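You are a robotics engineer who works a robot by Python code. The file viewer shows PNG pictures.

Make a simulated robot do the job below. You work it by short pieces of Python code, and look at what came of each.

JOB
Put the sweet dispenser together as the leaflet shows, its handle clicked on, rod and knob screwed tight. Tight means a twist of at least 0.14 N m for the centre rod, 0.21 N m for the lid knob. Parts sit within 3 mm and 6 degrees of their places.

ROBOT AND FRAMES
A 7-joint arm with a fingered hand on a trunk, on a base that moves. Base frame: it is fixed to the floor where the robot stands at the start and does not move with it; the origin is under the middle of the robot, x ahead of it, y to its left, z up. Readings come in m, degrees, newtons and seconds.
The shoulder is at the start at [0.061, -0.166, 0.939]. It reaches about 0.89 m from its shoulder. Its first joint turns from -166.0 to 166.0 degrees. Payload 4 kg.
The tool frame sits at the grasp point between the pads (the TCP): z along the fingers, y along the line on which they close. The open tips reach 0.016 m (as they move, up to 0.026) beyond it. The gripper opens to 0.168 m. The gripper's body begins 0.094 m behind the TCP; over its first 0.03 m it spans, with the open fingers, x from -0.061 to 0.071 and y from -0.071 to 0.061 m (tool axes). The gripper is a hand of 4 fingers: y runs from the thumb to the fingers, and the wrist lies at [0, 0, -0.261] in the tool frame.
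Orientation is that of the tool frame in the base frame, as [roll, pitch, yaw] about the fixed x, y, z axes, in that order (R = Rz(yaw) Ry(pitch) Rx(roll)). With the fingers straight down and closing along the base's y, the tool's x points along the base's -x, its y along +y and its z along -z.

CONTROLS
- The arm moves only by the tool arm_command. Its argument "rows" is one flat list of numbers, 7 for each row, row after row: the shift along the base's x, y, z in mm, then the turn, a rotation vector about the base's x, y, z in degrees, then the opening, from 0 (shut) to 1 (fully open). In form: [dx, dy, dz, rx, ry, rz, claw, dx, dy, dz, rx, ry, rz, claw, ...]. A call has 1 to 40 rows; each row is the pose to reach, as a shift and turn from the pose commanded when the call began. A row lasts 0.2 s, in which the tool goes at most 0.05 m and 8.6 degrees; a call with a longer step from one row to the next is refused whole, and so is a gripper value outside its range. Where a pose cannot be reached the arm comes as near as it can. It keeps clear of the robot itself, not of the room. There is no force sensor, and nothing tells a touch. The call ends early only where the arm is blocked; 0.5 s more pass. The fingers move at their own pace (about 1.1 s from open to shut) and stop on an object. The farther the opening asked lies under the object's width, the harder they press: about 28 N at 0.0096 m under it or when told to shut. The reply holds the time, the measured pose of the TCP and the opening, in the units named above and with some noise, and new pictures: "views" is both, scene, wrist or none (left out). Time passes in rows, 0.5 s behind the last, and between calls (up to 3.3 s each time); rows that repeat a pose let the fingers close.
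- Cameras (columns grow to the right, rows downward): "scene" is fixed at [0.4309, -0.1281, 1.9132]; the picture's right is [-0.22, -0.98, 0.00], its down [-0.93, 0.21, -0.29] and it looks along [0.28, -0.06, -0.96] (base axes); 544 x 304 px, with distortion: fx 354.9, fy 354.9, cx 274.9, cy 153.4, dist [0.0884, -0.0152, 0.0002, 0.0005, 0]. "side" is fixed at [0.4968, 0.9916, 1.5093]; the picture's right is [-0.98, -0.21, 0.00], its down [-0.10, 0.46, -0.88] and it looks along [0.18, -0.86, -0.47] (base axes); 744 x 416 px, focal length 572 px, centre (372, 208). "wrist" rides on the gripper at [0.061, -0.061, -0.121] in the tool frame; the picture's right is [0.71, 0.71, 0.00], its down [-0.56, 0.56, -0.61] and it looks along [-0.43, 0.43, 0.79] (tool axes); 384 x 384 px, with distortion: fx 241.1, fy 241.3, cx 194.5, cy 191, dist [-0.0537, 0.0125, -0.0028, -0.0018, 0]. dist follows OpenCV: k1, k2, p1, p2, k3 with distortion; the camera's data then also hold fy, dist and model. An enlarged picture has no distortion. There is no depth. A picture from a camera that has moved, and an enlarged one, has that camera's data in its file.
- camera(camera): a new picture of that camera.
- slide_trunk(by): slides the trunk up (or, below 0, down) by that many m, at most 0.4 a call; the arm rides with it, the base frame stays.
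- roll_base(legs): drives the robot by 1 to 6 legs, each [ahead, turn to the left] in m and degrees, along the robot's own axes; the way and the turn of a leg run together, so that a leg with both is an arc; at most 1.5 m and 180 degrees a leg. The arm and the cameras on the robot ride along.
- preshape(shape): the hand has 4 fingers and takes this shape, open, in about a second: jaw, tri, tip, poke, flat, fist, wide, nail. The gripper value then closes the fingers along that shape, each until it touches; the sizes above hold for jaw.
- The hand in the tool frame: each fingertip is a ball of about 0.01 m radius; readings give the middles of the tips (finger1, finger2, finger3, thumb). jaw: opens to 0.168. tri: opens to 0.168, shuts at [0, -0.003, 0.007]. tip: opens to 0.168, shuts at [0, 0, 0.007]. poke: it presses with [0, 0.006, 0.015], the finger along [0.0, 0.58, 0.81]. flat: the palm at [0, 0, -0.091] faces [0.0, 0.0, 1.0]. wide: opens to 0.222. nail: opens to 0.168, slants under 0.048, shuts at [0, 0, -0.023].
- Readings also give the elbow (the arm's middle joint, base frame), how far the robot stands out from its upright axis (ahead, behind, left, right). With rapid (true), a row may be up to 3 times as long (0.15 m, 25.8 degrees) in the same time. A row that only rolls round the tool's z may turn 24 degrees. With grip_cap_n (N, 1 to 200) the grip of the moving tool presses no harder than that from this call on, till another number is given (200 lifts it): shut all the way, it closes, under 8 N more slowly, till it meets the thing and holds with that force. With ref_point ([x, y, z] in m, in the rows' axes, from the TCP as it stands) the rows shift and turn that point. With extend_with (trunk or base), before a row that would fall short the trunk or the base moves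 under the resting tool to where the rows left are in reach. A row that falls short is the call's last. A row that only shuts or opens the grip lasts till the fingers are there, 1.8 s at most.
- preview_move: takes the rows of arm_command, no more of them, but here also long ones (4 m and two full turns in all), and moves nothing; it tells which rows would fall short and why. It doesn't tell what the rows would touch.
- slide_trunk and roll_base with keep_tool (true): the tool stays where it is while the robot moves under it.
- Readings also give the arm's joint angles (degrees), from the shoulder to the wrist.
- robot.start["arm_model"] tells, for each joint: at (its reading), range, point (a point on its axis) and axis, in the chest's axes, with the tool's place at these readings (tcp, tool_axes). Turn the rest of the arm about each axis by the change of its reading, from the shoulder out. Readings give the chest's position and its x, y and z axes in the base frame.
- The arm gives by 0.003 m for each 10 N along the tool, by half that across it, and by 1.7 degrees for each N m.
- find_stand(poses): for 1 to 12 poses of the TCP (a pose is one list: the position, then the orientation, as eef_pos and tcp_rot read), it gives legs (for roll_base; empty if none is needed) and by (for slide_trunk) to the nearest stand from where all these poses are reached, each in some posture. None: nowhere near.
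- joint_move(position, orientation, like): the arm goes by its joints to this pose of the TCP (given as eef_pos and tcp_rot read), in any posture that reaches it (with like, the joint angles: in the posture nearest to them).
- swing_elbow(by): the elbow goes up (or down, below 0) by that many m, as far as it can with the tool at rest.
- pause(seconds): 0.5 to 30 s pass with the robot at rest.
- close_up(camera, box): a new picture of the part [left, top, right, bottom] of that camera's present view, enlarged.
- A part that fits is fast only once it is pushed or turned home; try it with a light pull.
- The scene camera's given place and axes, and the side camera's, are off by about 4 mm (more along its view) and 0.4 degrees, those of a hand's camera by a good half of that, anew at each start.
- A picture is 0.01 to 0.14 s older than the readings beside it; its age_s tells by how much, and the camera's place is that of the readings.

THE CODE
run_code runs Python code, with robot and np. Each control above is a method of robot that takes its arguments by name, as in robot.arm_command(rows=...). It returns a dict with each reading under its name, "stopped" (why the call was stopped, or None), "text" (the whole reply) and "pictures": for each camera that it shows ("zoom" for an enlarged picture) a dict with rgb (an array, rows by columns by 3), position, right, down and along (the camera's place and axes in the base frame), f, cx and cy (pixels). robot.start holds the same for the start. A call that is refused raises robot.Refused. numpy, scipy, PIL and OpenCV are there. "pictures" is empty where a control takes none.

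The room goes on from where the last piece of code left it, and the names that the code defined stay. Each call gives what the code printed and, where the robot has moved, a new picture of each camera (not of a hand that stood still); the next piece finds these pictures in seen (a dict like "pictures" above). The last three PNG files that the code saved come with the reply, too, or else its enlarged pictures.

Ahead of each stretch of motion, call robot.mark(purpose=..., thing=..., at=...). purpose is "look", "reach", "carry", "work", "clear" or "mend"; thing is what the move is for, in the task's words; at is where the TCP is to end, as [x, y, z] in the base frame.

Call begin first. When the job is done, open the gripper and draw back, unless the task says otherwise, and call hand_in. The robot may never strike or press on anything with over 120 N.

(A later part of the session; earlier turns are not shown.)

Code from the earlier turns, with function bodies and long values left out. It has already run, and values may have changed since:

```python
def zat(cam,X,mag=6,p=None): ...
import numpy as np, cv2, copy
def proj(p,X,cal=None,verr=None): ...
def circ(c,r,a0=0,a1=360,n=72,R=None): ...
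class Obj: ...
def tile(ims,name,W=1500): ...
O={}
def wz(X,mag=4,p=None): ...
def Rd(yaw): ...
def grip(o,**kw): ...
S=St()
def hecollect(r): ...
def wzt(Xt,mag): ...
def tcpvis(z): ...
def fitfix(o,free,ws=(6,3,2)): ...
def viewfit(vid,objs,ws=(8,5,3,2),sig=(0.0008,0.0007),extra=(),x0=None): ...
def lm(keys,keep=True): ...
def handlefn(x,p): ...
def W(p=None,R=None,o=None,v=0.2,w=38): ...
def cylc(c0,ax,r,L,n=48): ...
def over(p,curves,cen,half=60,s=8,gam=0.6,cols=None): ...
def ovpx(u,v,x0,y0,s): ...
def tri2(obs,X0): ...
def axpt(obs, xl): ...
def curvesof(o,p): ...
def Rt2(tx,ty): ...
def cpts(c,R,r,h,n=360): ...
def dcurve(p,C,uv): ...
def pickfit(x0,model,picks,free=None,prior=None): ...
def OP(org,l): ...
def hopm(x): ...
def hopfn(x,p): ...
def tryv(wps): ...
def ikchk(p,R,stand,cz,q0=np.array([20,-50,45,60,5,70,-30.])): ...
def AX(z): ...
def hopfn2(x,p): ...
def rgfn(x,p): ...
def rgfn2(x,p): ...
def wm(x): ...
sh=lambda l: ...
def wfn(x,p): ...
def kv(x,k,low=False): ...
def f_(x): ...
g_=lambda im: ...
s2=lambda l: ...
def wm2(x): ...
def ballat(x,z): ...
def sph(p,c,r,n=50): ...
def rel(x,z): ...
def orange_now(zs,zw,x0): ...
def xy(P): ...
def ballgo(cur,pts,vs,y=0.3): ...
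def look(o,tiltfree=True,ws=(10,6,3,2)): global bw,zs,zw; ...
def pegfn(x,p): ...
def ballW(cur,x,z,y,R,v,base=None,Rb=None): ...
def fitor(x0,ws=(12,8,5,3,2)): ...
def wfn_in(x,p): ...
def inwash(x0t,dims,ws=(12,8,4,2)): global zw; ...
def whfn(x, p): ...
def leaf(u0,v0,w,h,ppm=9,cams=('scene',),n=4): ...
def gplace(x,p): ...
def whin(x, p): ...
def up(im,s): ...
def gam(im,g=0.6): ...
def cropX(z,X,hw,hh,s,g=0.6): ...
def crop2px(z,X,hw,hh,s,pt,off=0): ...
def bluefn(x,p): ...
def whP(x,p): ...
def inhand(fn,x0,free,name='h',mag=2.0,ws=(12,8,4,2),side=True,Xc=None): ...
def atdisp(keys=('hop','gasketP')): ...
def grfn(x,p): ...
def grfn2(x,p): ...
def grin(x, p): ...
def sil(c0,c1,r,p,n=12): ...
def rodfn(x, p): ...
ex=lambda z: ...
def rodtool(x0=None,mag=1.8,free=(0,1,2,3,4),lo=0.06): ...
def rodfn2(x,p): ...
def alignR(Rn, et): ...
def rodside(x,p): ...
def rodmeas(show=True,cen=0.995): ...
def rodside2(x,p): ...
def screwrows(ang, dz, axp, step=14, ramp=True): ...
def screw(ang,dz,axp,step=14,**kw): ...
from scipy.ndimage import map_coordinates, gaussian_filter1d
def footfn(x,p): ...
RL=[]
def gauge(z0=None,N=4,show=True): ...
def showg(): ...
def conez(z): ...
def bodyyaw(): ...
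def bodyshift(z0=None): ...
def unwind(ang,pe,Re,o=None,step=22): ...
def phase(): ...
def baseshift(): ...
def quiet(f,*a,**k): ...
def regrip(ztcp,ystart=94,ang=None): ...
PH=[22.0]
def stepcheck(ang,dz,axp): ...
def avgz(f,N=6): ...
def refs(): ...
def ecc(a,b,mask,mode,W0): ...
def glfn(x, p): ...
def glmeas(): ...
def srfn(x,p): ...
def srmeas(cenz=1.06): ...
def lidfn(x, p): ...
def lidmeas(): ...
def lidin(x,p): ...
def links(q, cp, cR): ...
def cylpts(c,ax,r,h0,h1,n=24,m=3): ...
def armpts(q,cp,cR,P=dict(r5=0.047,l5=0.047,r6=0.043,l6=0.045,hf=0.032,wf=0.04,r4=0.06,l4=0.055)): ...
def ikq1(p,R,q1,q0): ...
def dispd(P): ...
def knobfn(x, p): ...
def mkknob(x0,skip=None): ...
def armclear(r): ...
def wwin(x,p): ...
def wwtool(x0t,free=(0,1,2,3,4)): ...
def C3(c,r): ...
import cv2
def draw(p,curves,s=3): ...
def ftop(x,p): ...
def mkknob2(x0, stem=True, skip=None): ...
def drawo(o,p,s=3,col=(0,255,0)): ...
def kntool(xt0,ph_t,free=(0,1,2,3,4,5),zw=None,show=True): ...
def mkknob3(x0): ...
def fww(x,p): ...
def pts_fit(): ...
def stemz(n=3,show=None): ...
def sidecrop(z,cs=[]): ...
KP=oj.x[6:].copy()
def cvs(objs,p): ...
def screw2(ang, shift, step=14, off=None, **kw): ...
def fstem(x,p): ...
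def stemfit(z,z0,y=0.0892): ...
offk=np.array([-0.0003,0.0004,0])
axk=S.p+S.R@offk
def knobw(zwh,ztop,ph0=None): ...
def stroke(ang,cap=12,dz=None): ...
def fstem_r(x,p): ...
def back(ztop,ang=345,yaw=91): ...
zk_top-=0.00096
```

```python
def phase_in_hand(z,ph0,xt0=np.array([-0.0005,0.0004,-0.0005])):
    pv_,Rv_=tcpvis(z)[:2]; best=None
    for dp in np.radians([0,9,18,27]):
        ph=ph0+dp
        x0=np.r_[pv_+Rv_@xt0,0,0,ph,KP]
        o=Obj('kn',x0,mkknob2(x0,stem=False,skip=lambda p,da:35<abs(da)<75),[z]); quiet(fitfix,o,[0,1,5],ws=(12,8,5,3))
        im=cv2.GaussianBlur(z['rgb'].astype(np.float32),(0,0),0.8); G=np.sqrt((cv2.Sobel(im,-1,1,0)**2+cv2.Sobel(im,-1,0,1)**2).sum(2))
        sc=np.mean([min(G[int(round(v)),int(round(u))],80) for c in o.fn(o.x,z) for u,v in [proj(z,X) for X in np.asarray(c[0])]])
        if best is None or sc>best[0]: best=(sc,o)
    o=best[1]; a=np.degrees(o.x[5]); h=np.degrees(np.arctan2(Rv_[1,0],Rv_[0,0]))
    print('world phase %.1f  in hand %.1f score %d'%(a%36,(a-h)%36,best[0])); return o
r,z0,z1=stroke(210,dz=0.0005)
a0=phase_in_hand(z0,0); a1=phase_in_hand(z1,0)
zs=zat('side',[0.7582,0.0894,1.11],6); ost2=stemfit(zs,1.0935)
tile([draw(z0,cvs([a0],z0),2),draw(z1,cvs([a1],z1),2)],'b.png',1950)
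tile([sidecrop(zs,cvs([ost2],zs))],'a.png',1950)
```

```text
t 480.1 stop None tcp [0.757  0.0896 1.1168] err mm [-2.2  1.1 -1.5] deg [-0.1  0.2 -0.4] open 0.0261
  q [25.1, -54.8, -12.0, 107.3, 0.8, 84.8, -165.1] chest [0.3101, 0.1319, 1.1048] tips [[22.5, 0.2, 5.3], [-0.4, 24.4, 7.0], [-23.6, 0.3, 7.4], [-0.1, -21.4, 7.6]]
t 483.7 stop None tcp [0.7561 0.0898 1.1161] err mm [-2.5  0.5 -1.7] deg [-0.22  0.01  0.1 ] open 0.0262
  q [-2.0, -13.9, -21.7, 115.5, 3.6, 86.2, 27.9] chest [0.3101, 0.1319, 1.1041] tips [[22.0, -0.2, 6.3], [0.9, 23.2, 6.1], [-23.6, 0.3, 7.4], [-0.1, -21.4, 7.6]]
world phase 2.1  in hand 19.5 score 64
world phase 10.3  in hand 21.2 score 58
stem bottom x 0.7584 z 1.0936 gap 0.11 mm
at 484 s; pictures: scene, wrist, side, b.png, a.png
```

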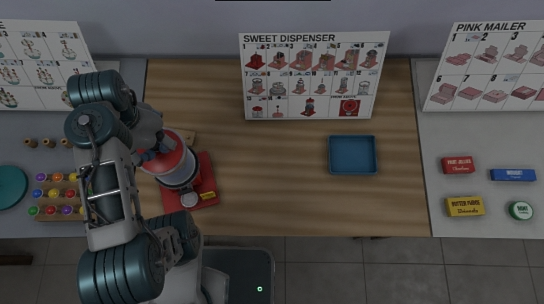

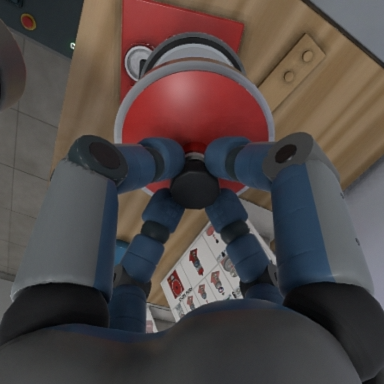

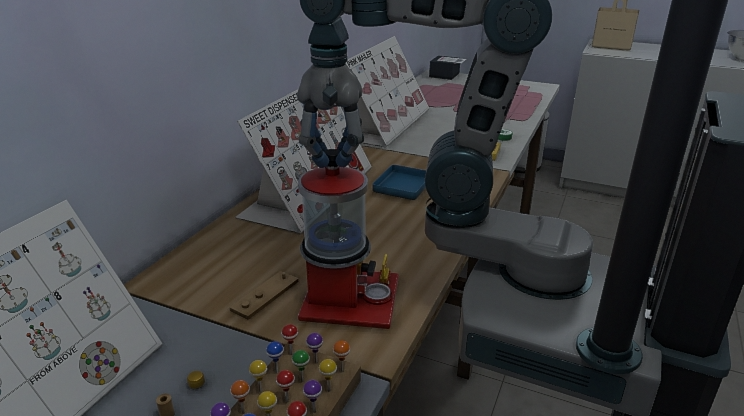

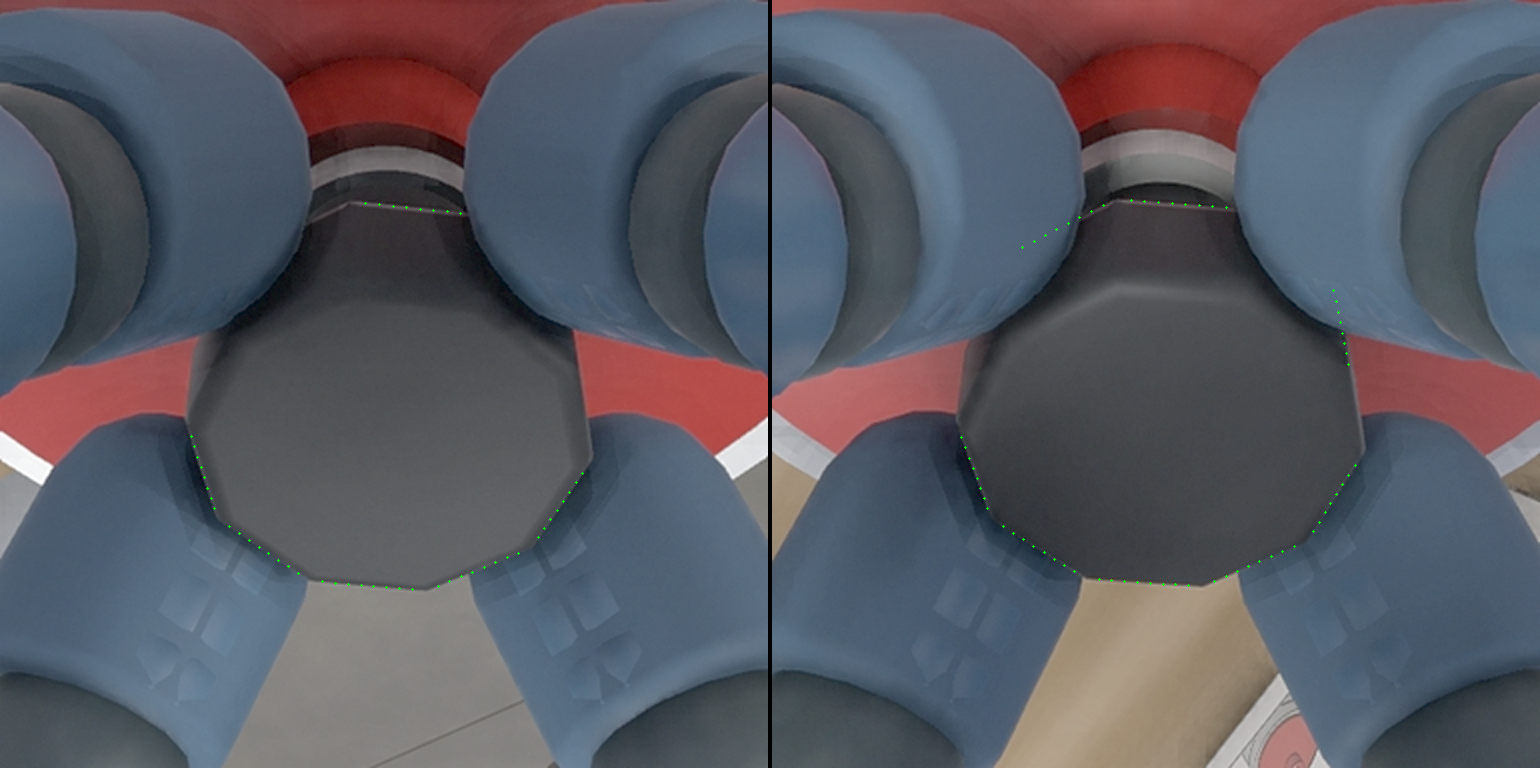

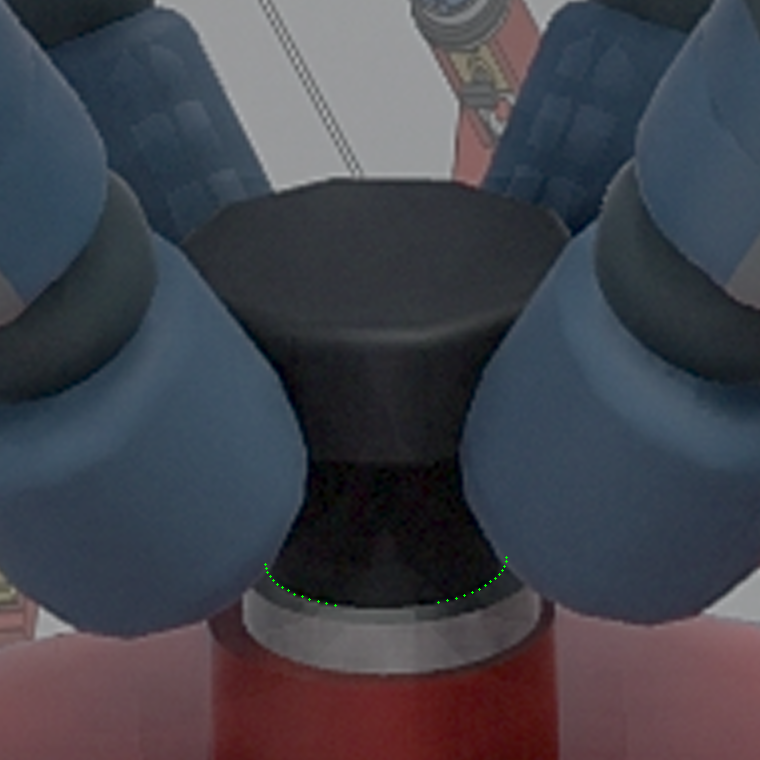

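```python
def tighten(ang,**kw):
    r=screw2(ang,[0,0,0],step=8,off=offk,**kw); hecollect(r)
    z1=wzt(np.array([0,0,0.005]),4); a1=phase_in_hand(z1,0)
    zq=wz([0.7584,0.0891,1.0],1.3)
    zs=zat('side',[0.7582,0.0894,1.11],6); o=stemfit(zs,1.0935)
    tile([draw(z1,cvs([a1],z1),2),sidecrop(zs,cvs([o],zs))],'a.png',1950)
    return r,z1,a1
r,z2,a2=tighten(15)
```

```text
t 485.6 stop None tcp [0.7563 0.0899 1.1163] err mm [-2.4  0.6 -1.5] deg [-0.22  0.35  0.1 ] open 0.0262
  q [-4.6, -9.4, -21.8, 115.5, 3.5, 86.5, 40.9] chest [0.3102, 0.1319, 1.1041] tips [[22.0, -0.2, 6.3], [0.9, 23.2, 6.1], [-23.6, 0.3, 7.4], [-0.1, -21.4, 7.6]]
world phase 31.8  in hand 21.5 score 58
stem bottom x 0.7581 z 1.0935 gap -0.01 mm
at 486 s; pictures: scene, wrist, side, a.png
```

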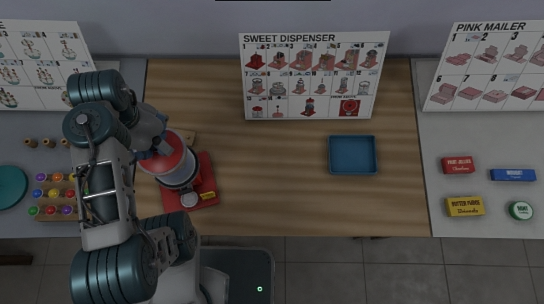

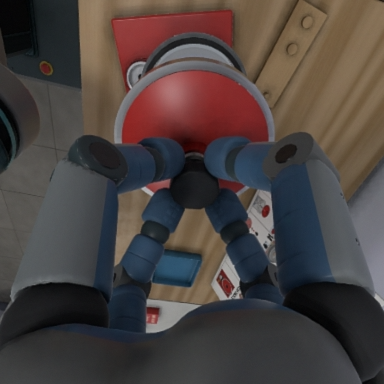

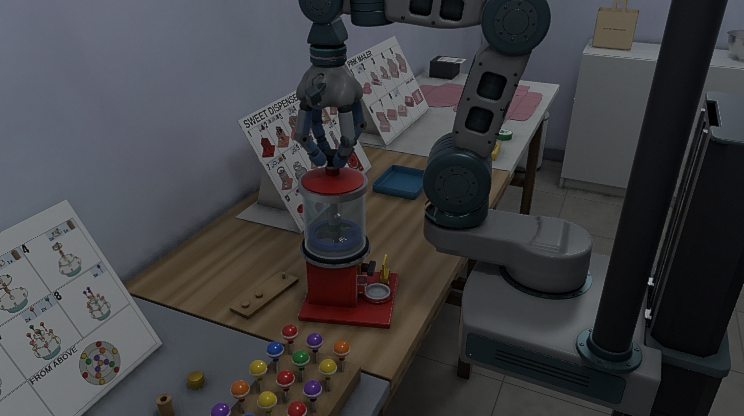

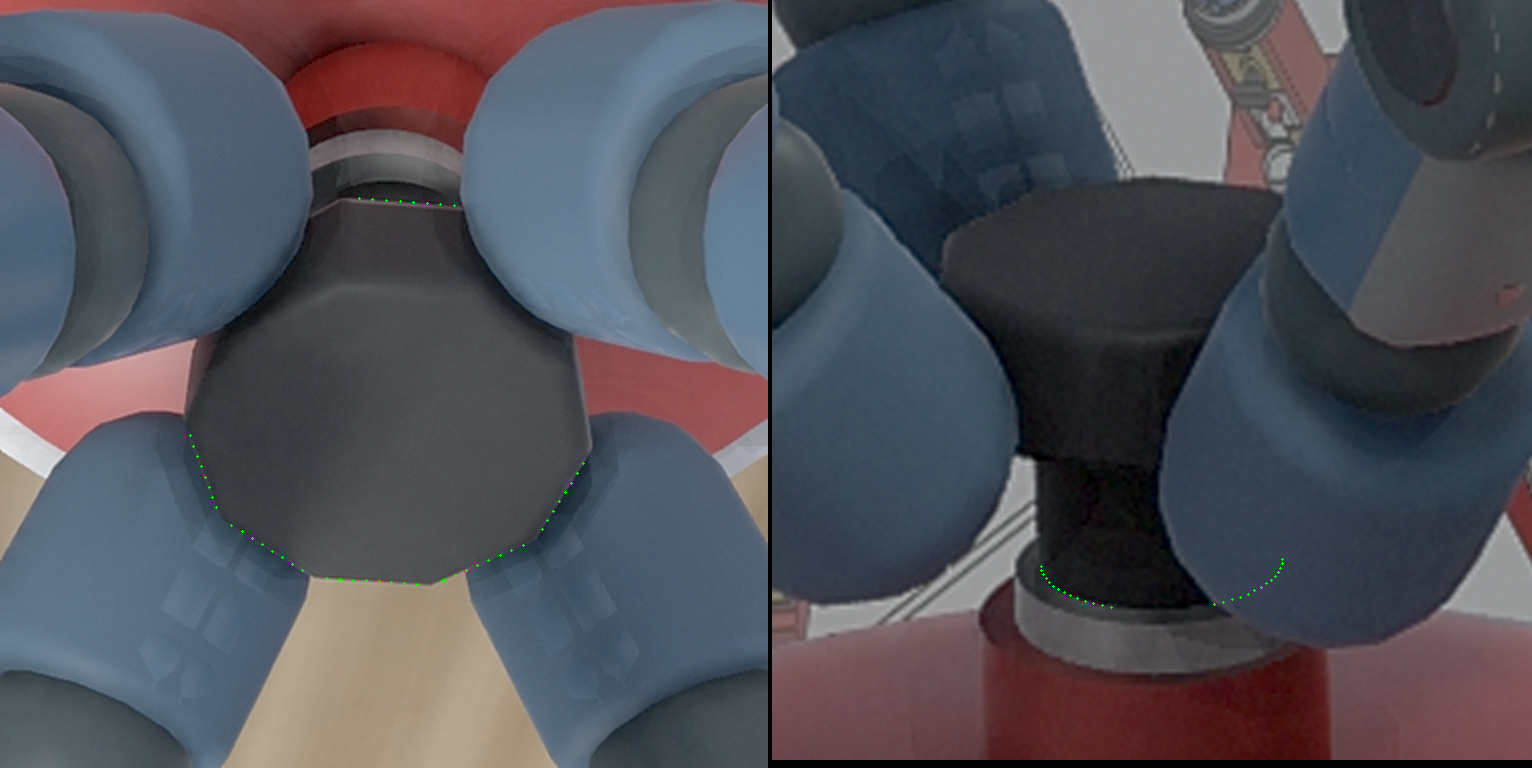

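```python
r,z3,a3=tighten(30)
```

```text
t 487.1 stop None tcp [0.7556 0.0894 1.117 ] err mm [-3.3  0.1 -0.8] deg [-0.3   0.33  0.4 ] open 0.0262
  q [-9.9, -1.2, -21.9, 115.5, 5.9, 86.5, 65.6] chest [0.3103, 0.1319, 1.1042] tips [[22.0, -0.2, 6.3], [0.9, 23.2, 6.1], [-23.6, 0.3, 7.4], [-0.1, -21.4, 7.6]]
world phase 2.9  in hand 22.6 score 61
stem bottom x 0.7573 z 1.0913 gap -2.17 mm
at 487 s; pictures: scene, wrist, side, a.png
```

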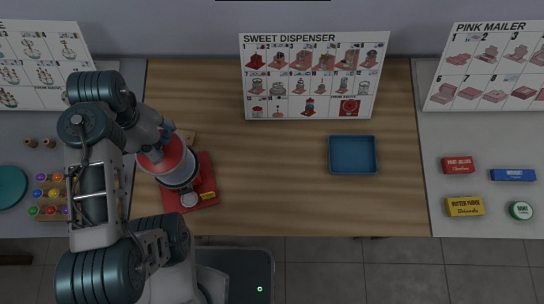

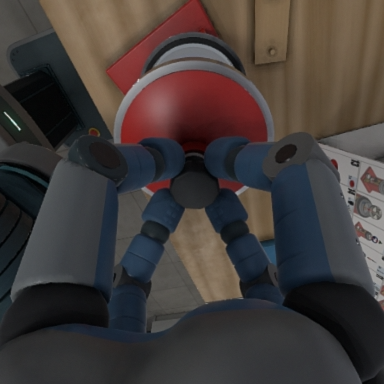

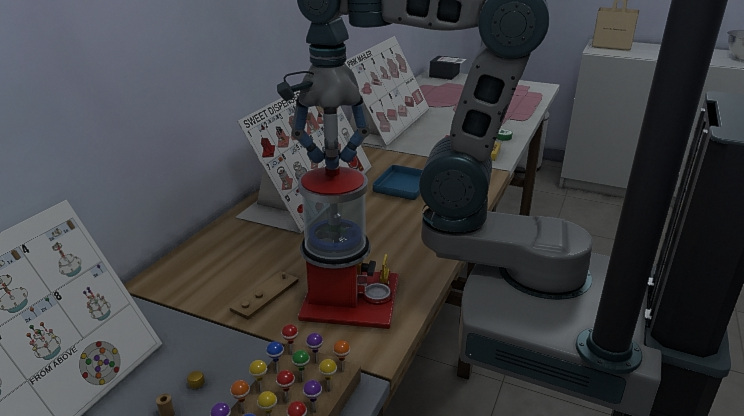

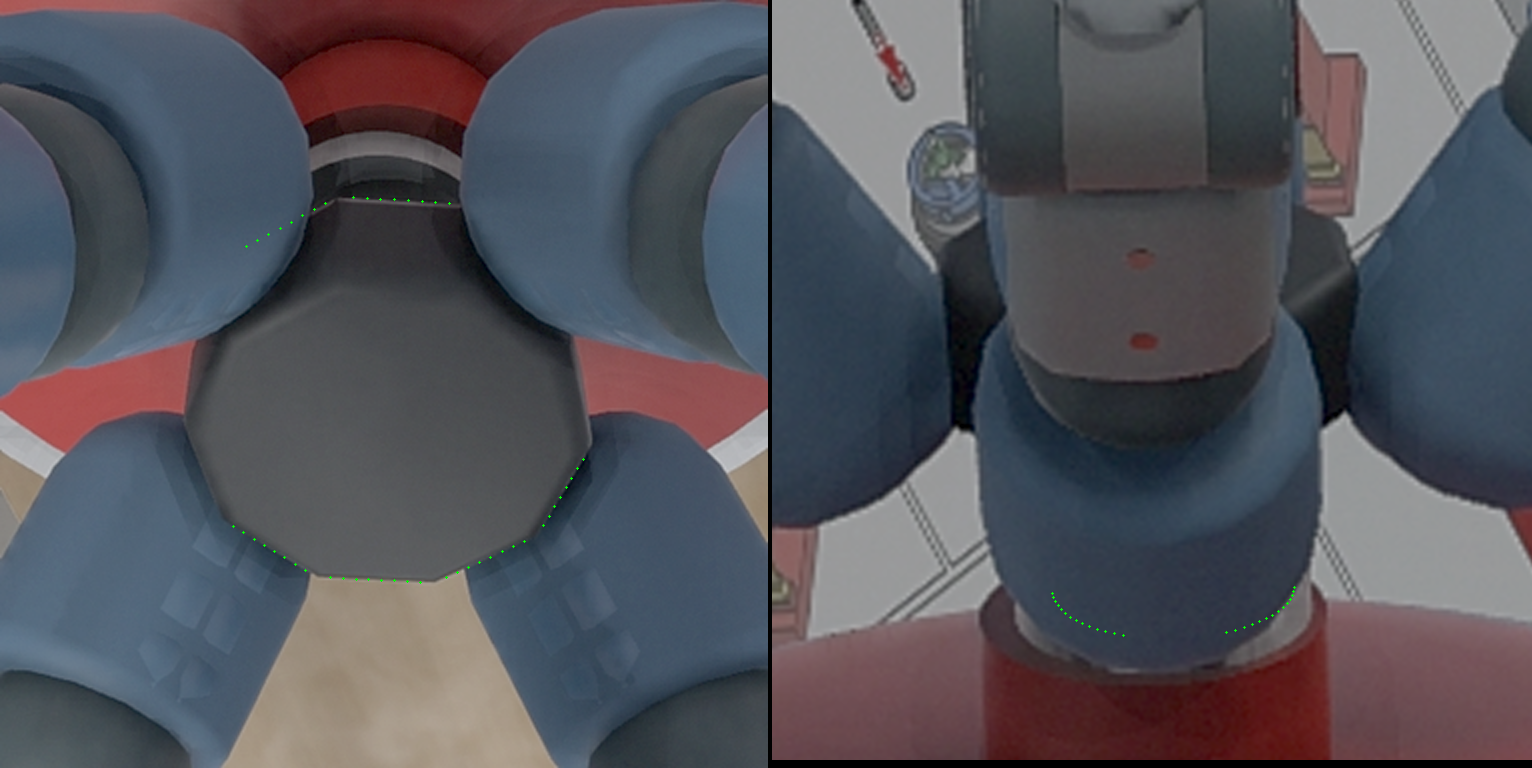

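```python
zr=zat('side',[0.7582,0.0894,1.01],6)
zr2=zat('side',[0.7582,0.0894,0.955],6)
zq=wz([0.7584,0.0891,1.0],1.3); lm(['gasketP'],keep=False)
out=viewfit(S.n,[],extra=[(O['glassP'],zq),(O['silverP'],zq)])
tile([draw(zr,[],2)[:,400:1100],draw(zr2,[],2)[:,300:1200]],'a.png',1950)
```

```text
view 221 [ 0.07  0.06 -0.17] [0.004 0.001 0.   ] inl 45 / 222 vis-cmd [-0.76 -0.3  -0.92] [-0.25  0.28  0.24]
at 487 s; pictures: a.png
```

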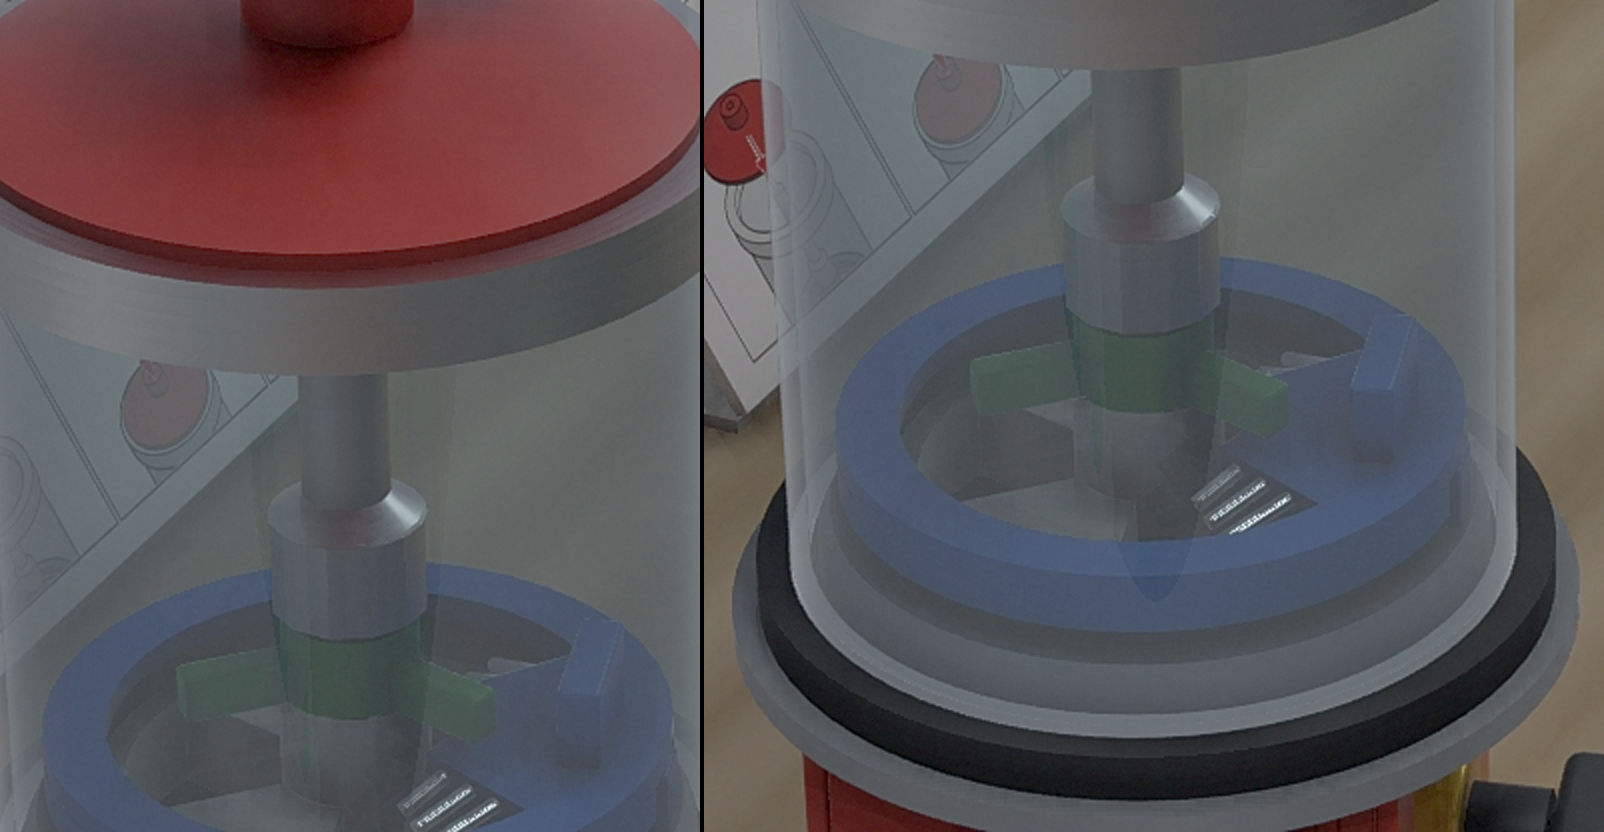

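```python
print('before: PH',PH,'foot',[round(x[0],5) for x in RL[-6:]], len(RL))
nRL=len(RL); Iold=RL[-1][2]; zold=RL[-1][1]
z,I=gauge(N=6); print('phase now',phase())
def st(I):
    g=I.mean(2); g=g-gaussian_filter1d(g,25,axis=1); g=np.clip(128+g*22,0,255).astype(np.uint8); return cv2.resize(np.dstack([g]*3),None,fx=5,fy=6,interpolation=cv2.INTER_LINEAR)
A=np.vstack([st(Iold),np.zeros((8,1505,3),np.uint8),st(I)])
from PIL import Image
Image.fromarray(A).save('b.png')
u,v=proj(z,[0.7584,0.0891,0.985]); u=int(u); v=int(v)
cr=lambda z:cv2.resize(gam(z['rgb'])[v-70:v+70,u-80:u+80],None,fx=5,fy=5,interpolation=cv2.INTER_CUBIC)
tile([cr(zold),cr(z)],'a.png',1950)
```

```text
before: PH [30.5] foot [np.float64(0.97542), np.float64(0.97506), np.float64(0.97491), np.float64(0.97492), np.float64(0.97491), np.float64(0.97495)] 20
foot [0.7584 0.0891 0.975 ] ['side 0.26px 59/84']
foot z 0.97503 edges (az mod 60, rel, strength) [(49.7, -56.5, 0.62), (13.7, -32.5, 0.93), (29.7, -16.5, 1.42), (43.2, -3.0, 0.33), (6.7, 20.5, 0.41), (32.2, 46.0, 1.29), (43.7, 57.5, 0.3), (52.7, 66.5, 0.31)]
phase now 30.5
at 487 s; pictures: b.png, a.png
```

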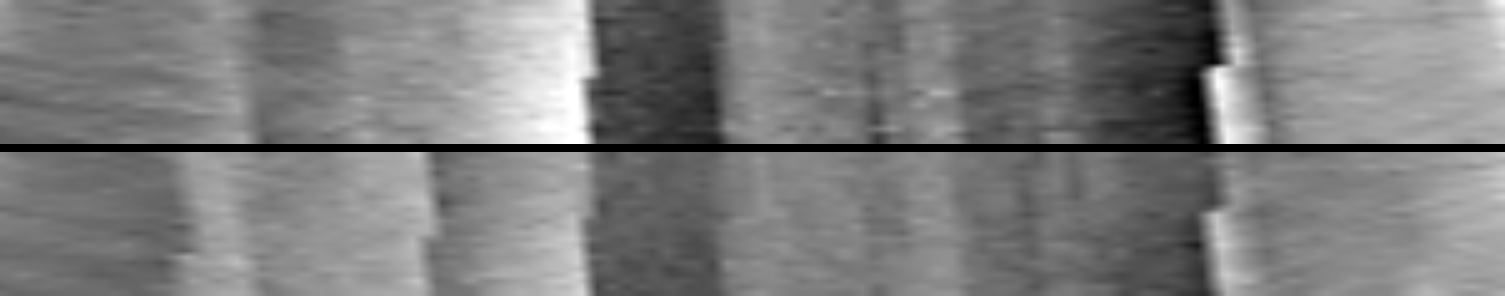

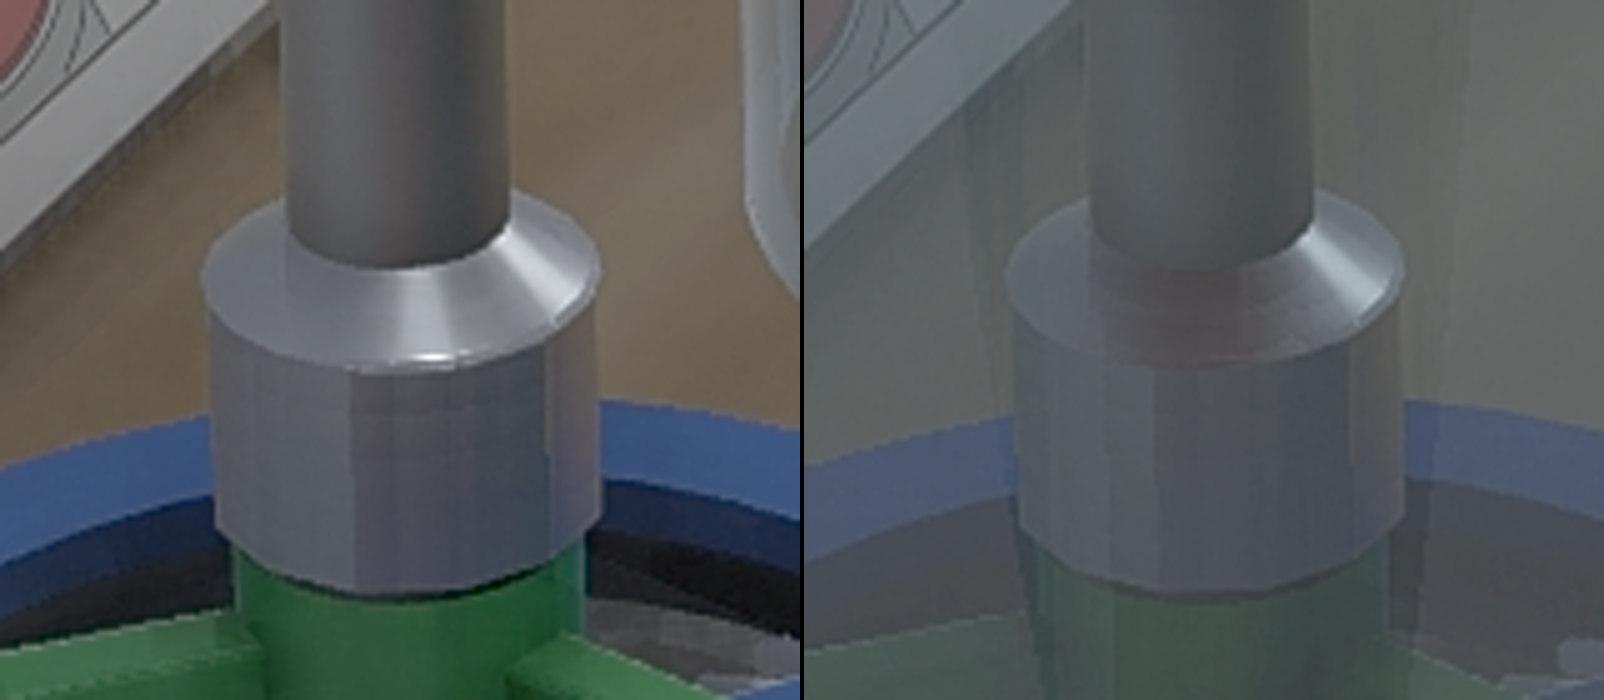

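```python
def lagvis():
    zq=wz([0.7584,0.0891,1.0],1.3); lm(['gasketP'],keep=False)
    return viewfit(S.n,[],extra=[(O['glassP'],zq),(O['silverP'],zq)])
r,z4,a4=tighten(30); out=lagvis(); quiet(gauge,N=4); print('rod phase',phase())
```

```text
t 488.6 stop None tcp [0.7559 0.0893 1.117 ] err mm [-3.2  0.2 -0.8] deg [ 0.15  0.17 -0.  ] open 0.0257
  q [-14.9, 9.8, -21.6, 115.3, -0.1, 86.4, 95.6] chest [0.3101, 0.1319, 1.1042] tips [[22.0, -0.2, 6.3], [0.9, 23.2, 6.1], [-23.6, 0.3, 7.4], [-0.1, -21.4, 7.6]]
world phase 10.1  in hand 23.9 score 55
stem bottom x 0.7587 z 1.0935 gap -0.03 mm
view 222 [-0.39 -0.3  -0.04] [ 0.004 -0.005 -0.002] inl 57 / 222 vis-cmd [-0.23 -0.19 -0.3 ] [-0.02  0.12  0.27]
rod phase 30.5
at 489 s; pictures: scene, wrist, side, a.png
```

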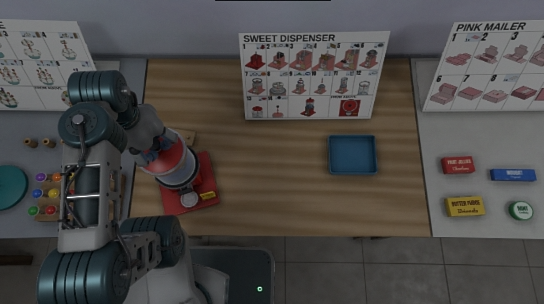

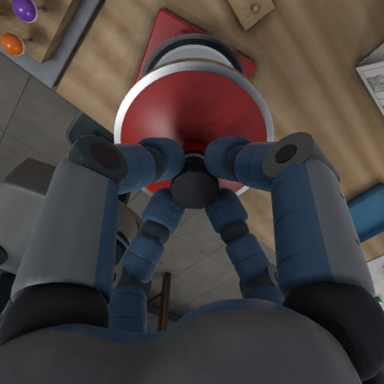

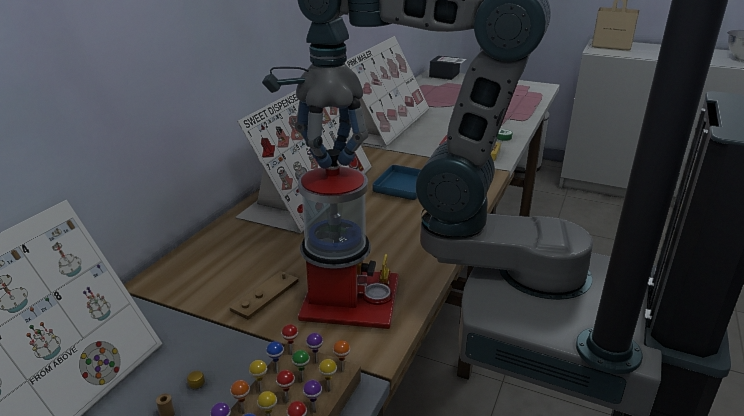

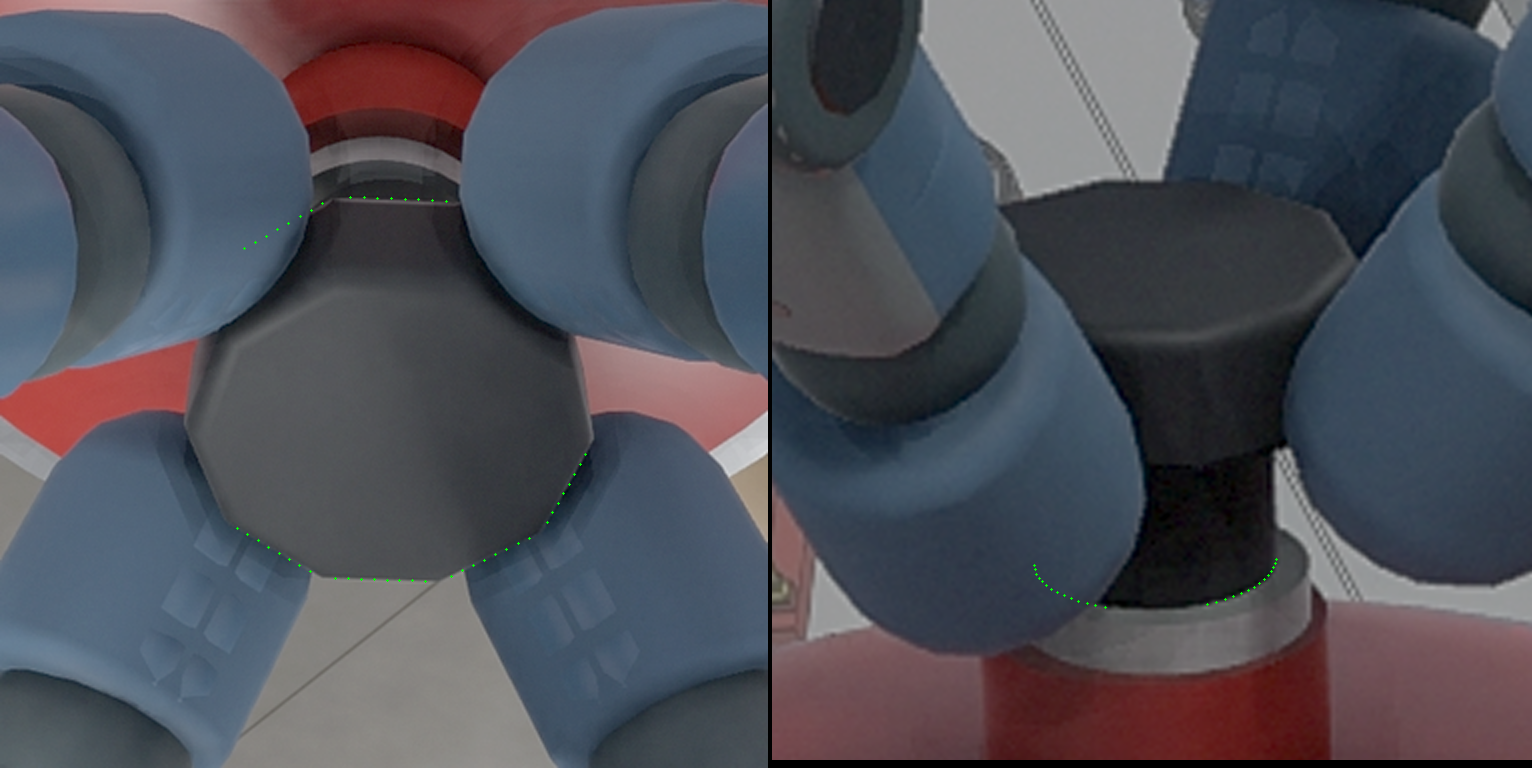

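```python
r,z5,a5=tighten(30); out=lagvis(); quiet(gauge,N=4); print('rod phase',phase())
```

```text
t 490.1 stop None tcp [0.7573 0.088  1.1161] err mm [-2.  -0.9 -1.7] deg [0.2  0.36 0.3 ] open 0.0264
  q [-18.6, 17.9, -20.7, 114.7, -3.4, 86.4, 124.5] chest [0.3101, 0.1322, 1.1041] tips [[22.0, -0.2, 6.3], [0.9, 23.2, 6.1], [-23.6, 0.3, 7.4], [-0.1, -21.4, 7.6]]
world phase 17.8  in hand 25.5 score 61
stem bottom x 0.7587 z 1.0921 gap -1.42 mm
view 223 [-0.11 -0.07 -0.15] [-0.     0.     0.001] inl 61 / 222 vis-cmd [-0.47 -0.02 -0.44] [0.31 0.28 0.34]
rod phase 30.5
at 490 s; pictures: scene, wrist, side, a.png
```

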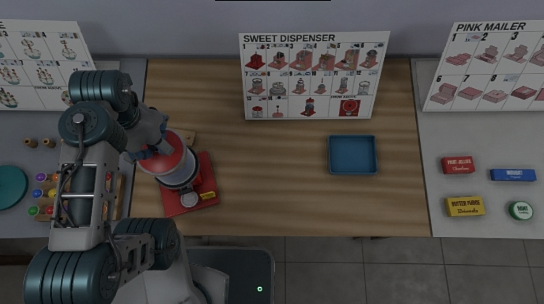

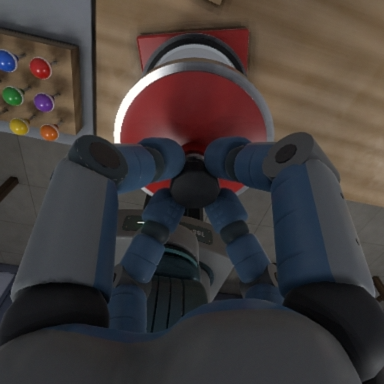

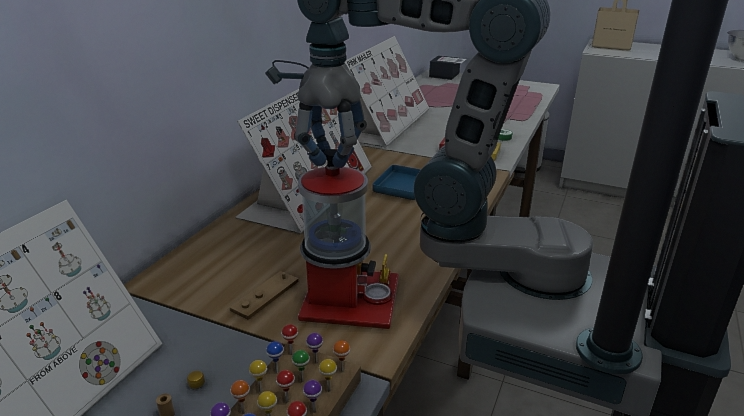

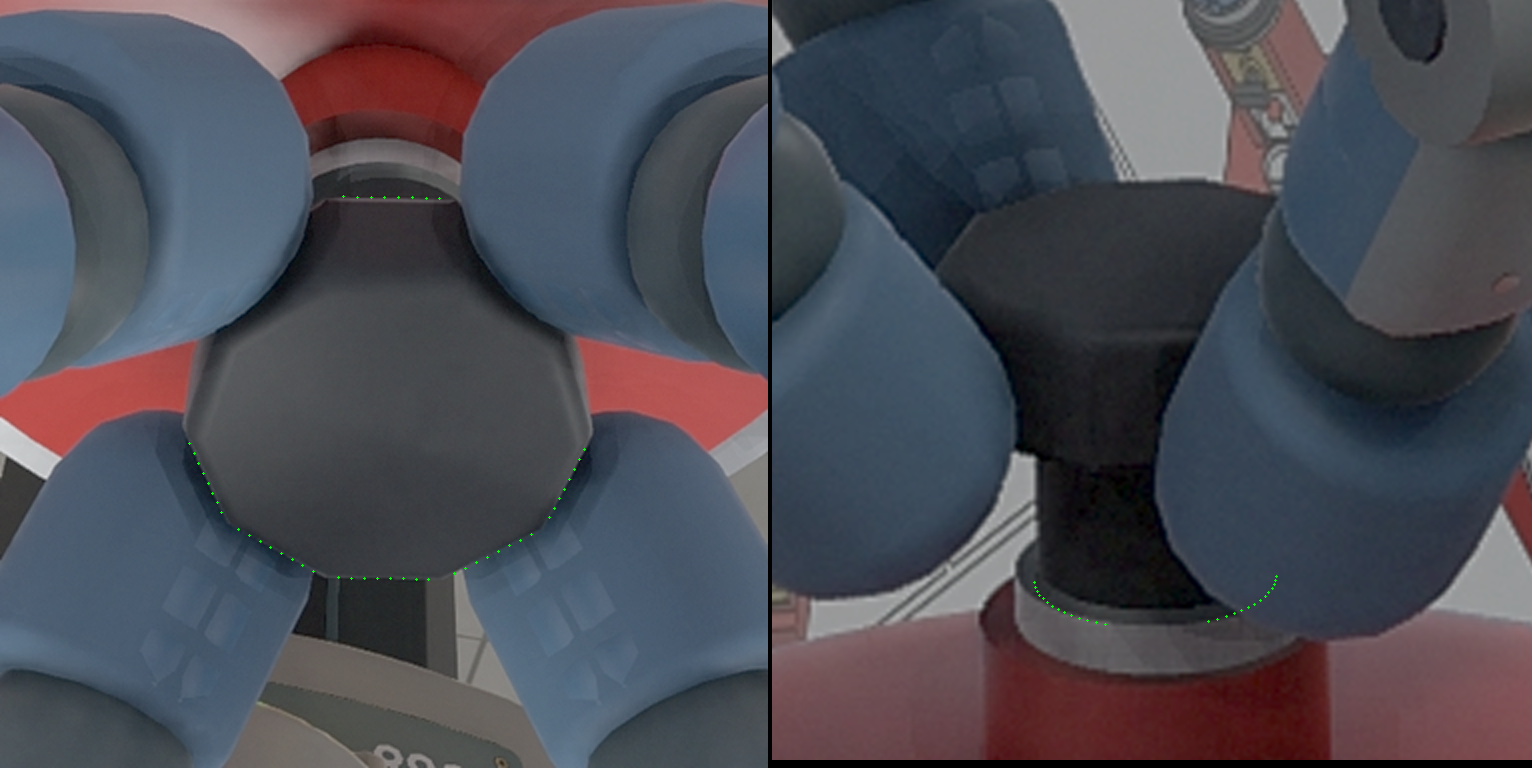

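```python
r,z6,a6=tighten(30); out=lagvis(); quiet(gauge,N=4); print('rod phase',phase())
```

```text
t 491.6 stop None tcp [0.7575 0.0877 1.1163] err mm [-1.7 -0.9 -1.5] deg [0.07 0.12 0.4 ] open 0.026
  q [-23.7, 25.3, -19.8, 113.9, -0.4, 86.1, 149.2] chest [0.3101, 0.1322, 1.1041] tips [[22.0, -0.2, 6.3], [0.9, 23.2, 6.1], [-23.6, 0.3, 7.4], [-0.1, -21.4, 7.6]]
world phase 25.1  in hand 26.8 score 63
stem bottom x 0.7571 z 1.0927 gap -0.79 mm
view 224 [-0.28 -0.09 -0.09] [ 0.005 -0.003 -0.001] inl 57 / 222 vis-cmd [-0.91 -0.08  0.35] [0.04 0.1  0.36]
rod phase 30.5
at 492 s; pictures: scene, wrist, side, a.png
```

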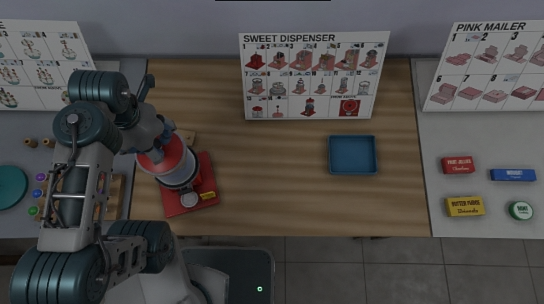

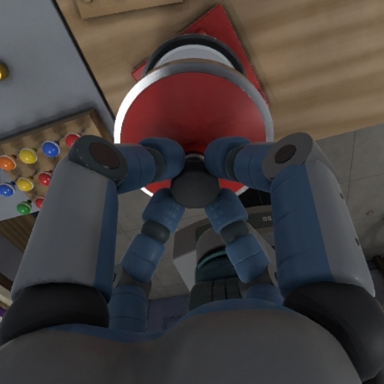

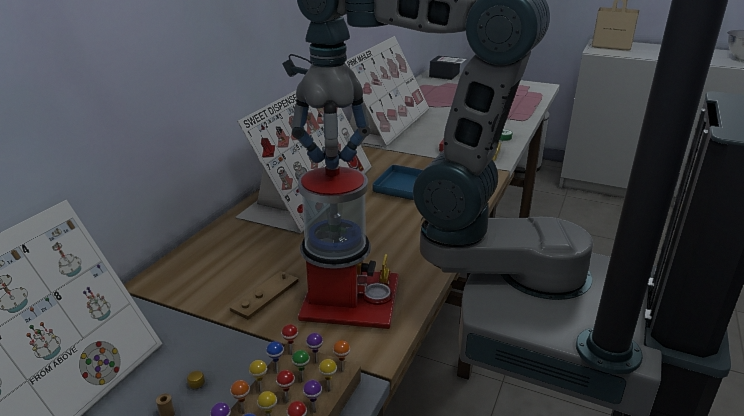

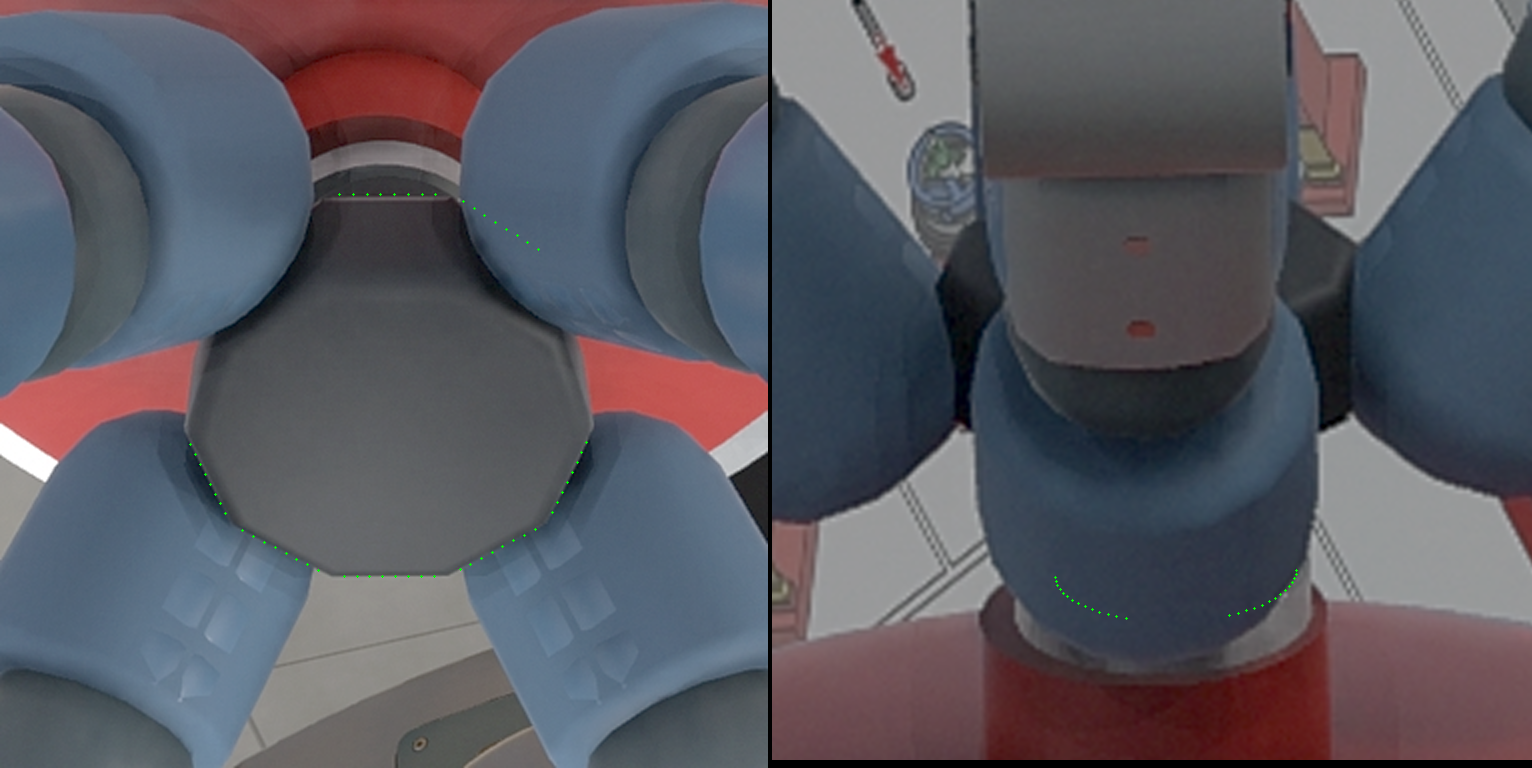

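```python
r=grip(0.045); hecollect(r)
out=lagvis()
zwo=wzt(np.array([0,0,0.005]),4); ok_=knobw(zwo,1.1174)
Re=Rd(-29); pe=axk-Re@offk; pe[2]=1.1174+0.0003
r=unwind(225,pe,Re); hecollect(r)
def avgside(X,n=6):
    zs=[zat('side',X,6) for i in range(n)]
    z=dict(zs[0]); z['rgb']=np.mean([q['rgb'].astype(float) for q in zs],0).round().astype(np.uint8); return z
zs=avgside([0.7582,0.0894,1.11]); zwh=wzt(np.array([0,0,0.005]),4)
ok_=knobw(zwh,1.1174)
o=Obj('stem',[0.7584,0.0892,1.0935,0.009],fstem_r,[zs]); quiet(fitfix,o,[0,2],ws=(3,2)); print('right half',o.x.round(5))
o2=stemfit(zs,1.0935)
ow3=Obj('ww2',[0.7577,0.0897,1.0936,0.011,0.004],lambda x,p:fww(x,p)[2:],[zs]); fitfix(ow3,[0,2],ws=(3,2)); print(ow3.x.round(5))
ZK=[zs]
tile([draw(zwh,cvs([ok_],zwh),2),sidecrop(zs,cvs([o2,ow3],zs))],'a.png',1950)
```

```text
t 493.5 stop None tcp [0.7569 0.0892 1.1166] err mm [-2.3  0.6 -1.2] deg [0.14 0.25 0.1 ] open 0.0439
  q [-23.8, 25.3, -19.9, 113.9, -0.1, 86.1, 149.2] chest [0.3099, 0.132, 1.1041] tips [[31.9, 0.3, 7.2], [-0.4, 31.9, 7.3], [-32.3, 0.5, 7.0], [-0.1, -32.0, 7.4]]
view 225 [-1.06  0.07  0.19] [-0.001 -0.01  -0.002] inl 63 / 222 vis-cmd [-0.9  -0.82  0.25] [0.02 0.12 0.16]
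knob [0.7577 0.0888 1.1174] phase 26.4 tool [-1.1   0.35  0.67] score 76
t 496.4 stop None tcp [0.7566 0.0881 1.1171] err mm [-1.7 -0.5 -0.6] deg [ 0.08 -0.27 -0.1 ] open 0.0439
  q [11.6, -34.5, -18.6, 113.0, -0.6, 85.4, -50.8] chest [0.3099, 0.1319, 1.1044] tips [[31.9, 0.3, 7.2], [-0.4, 31.9, 7.3], [-32.3, 0.5, 7.0], [-0.1, -32.0, 7.4]]
knob [0.7569 0.0888 1.1174] phase 26.3 tool [-0.39  0.59 -0.5 ] score 78
right half [0.7587 0.0892 1.0935 0.009 ]
stem bottom x 0.7585 z 1.0936 gap 0.09 mm
ww2 [0.7579 0.0897 1.0934 0.011  0.004 ] ['side 0.04px 24/24']
[0.7579 0.0897 1.0934 0.011  0.004 ]
at 496 s; pictures: scene, wrist, side, a.png
```

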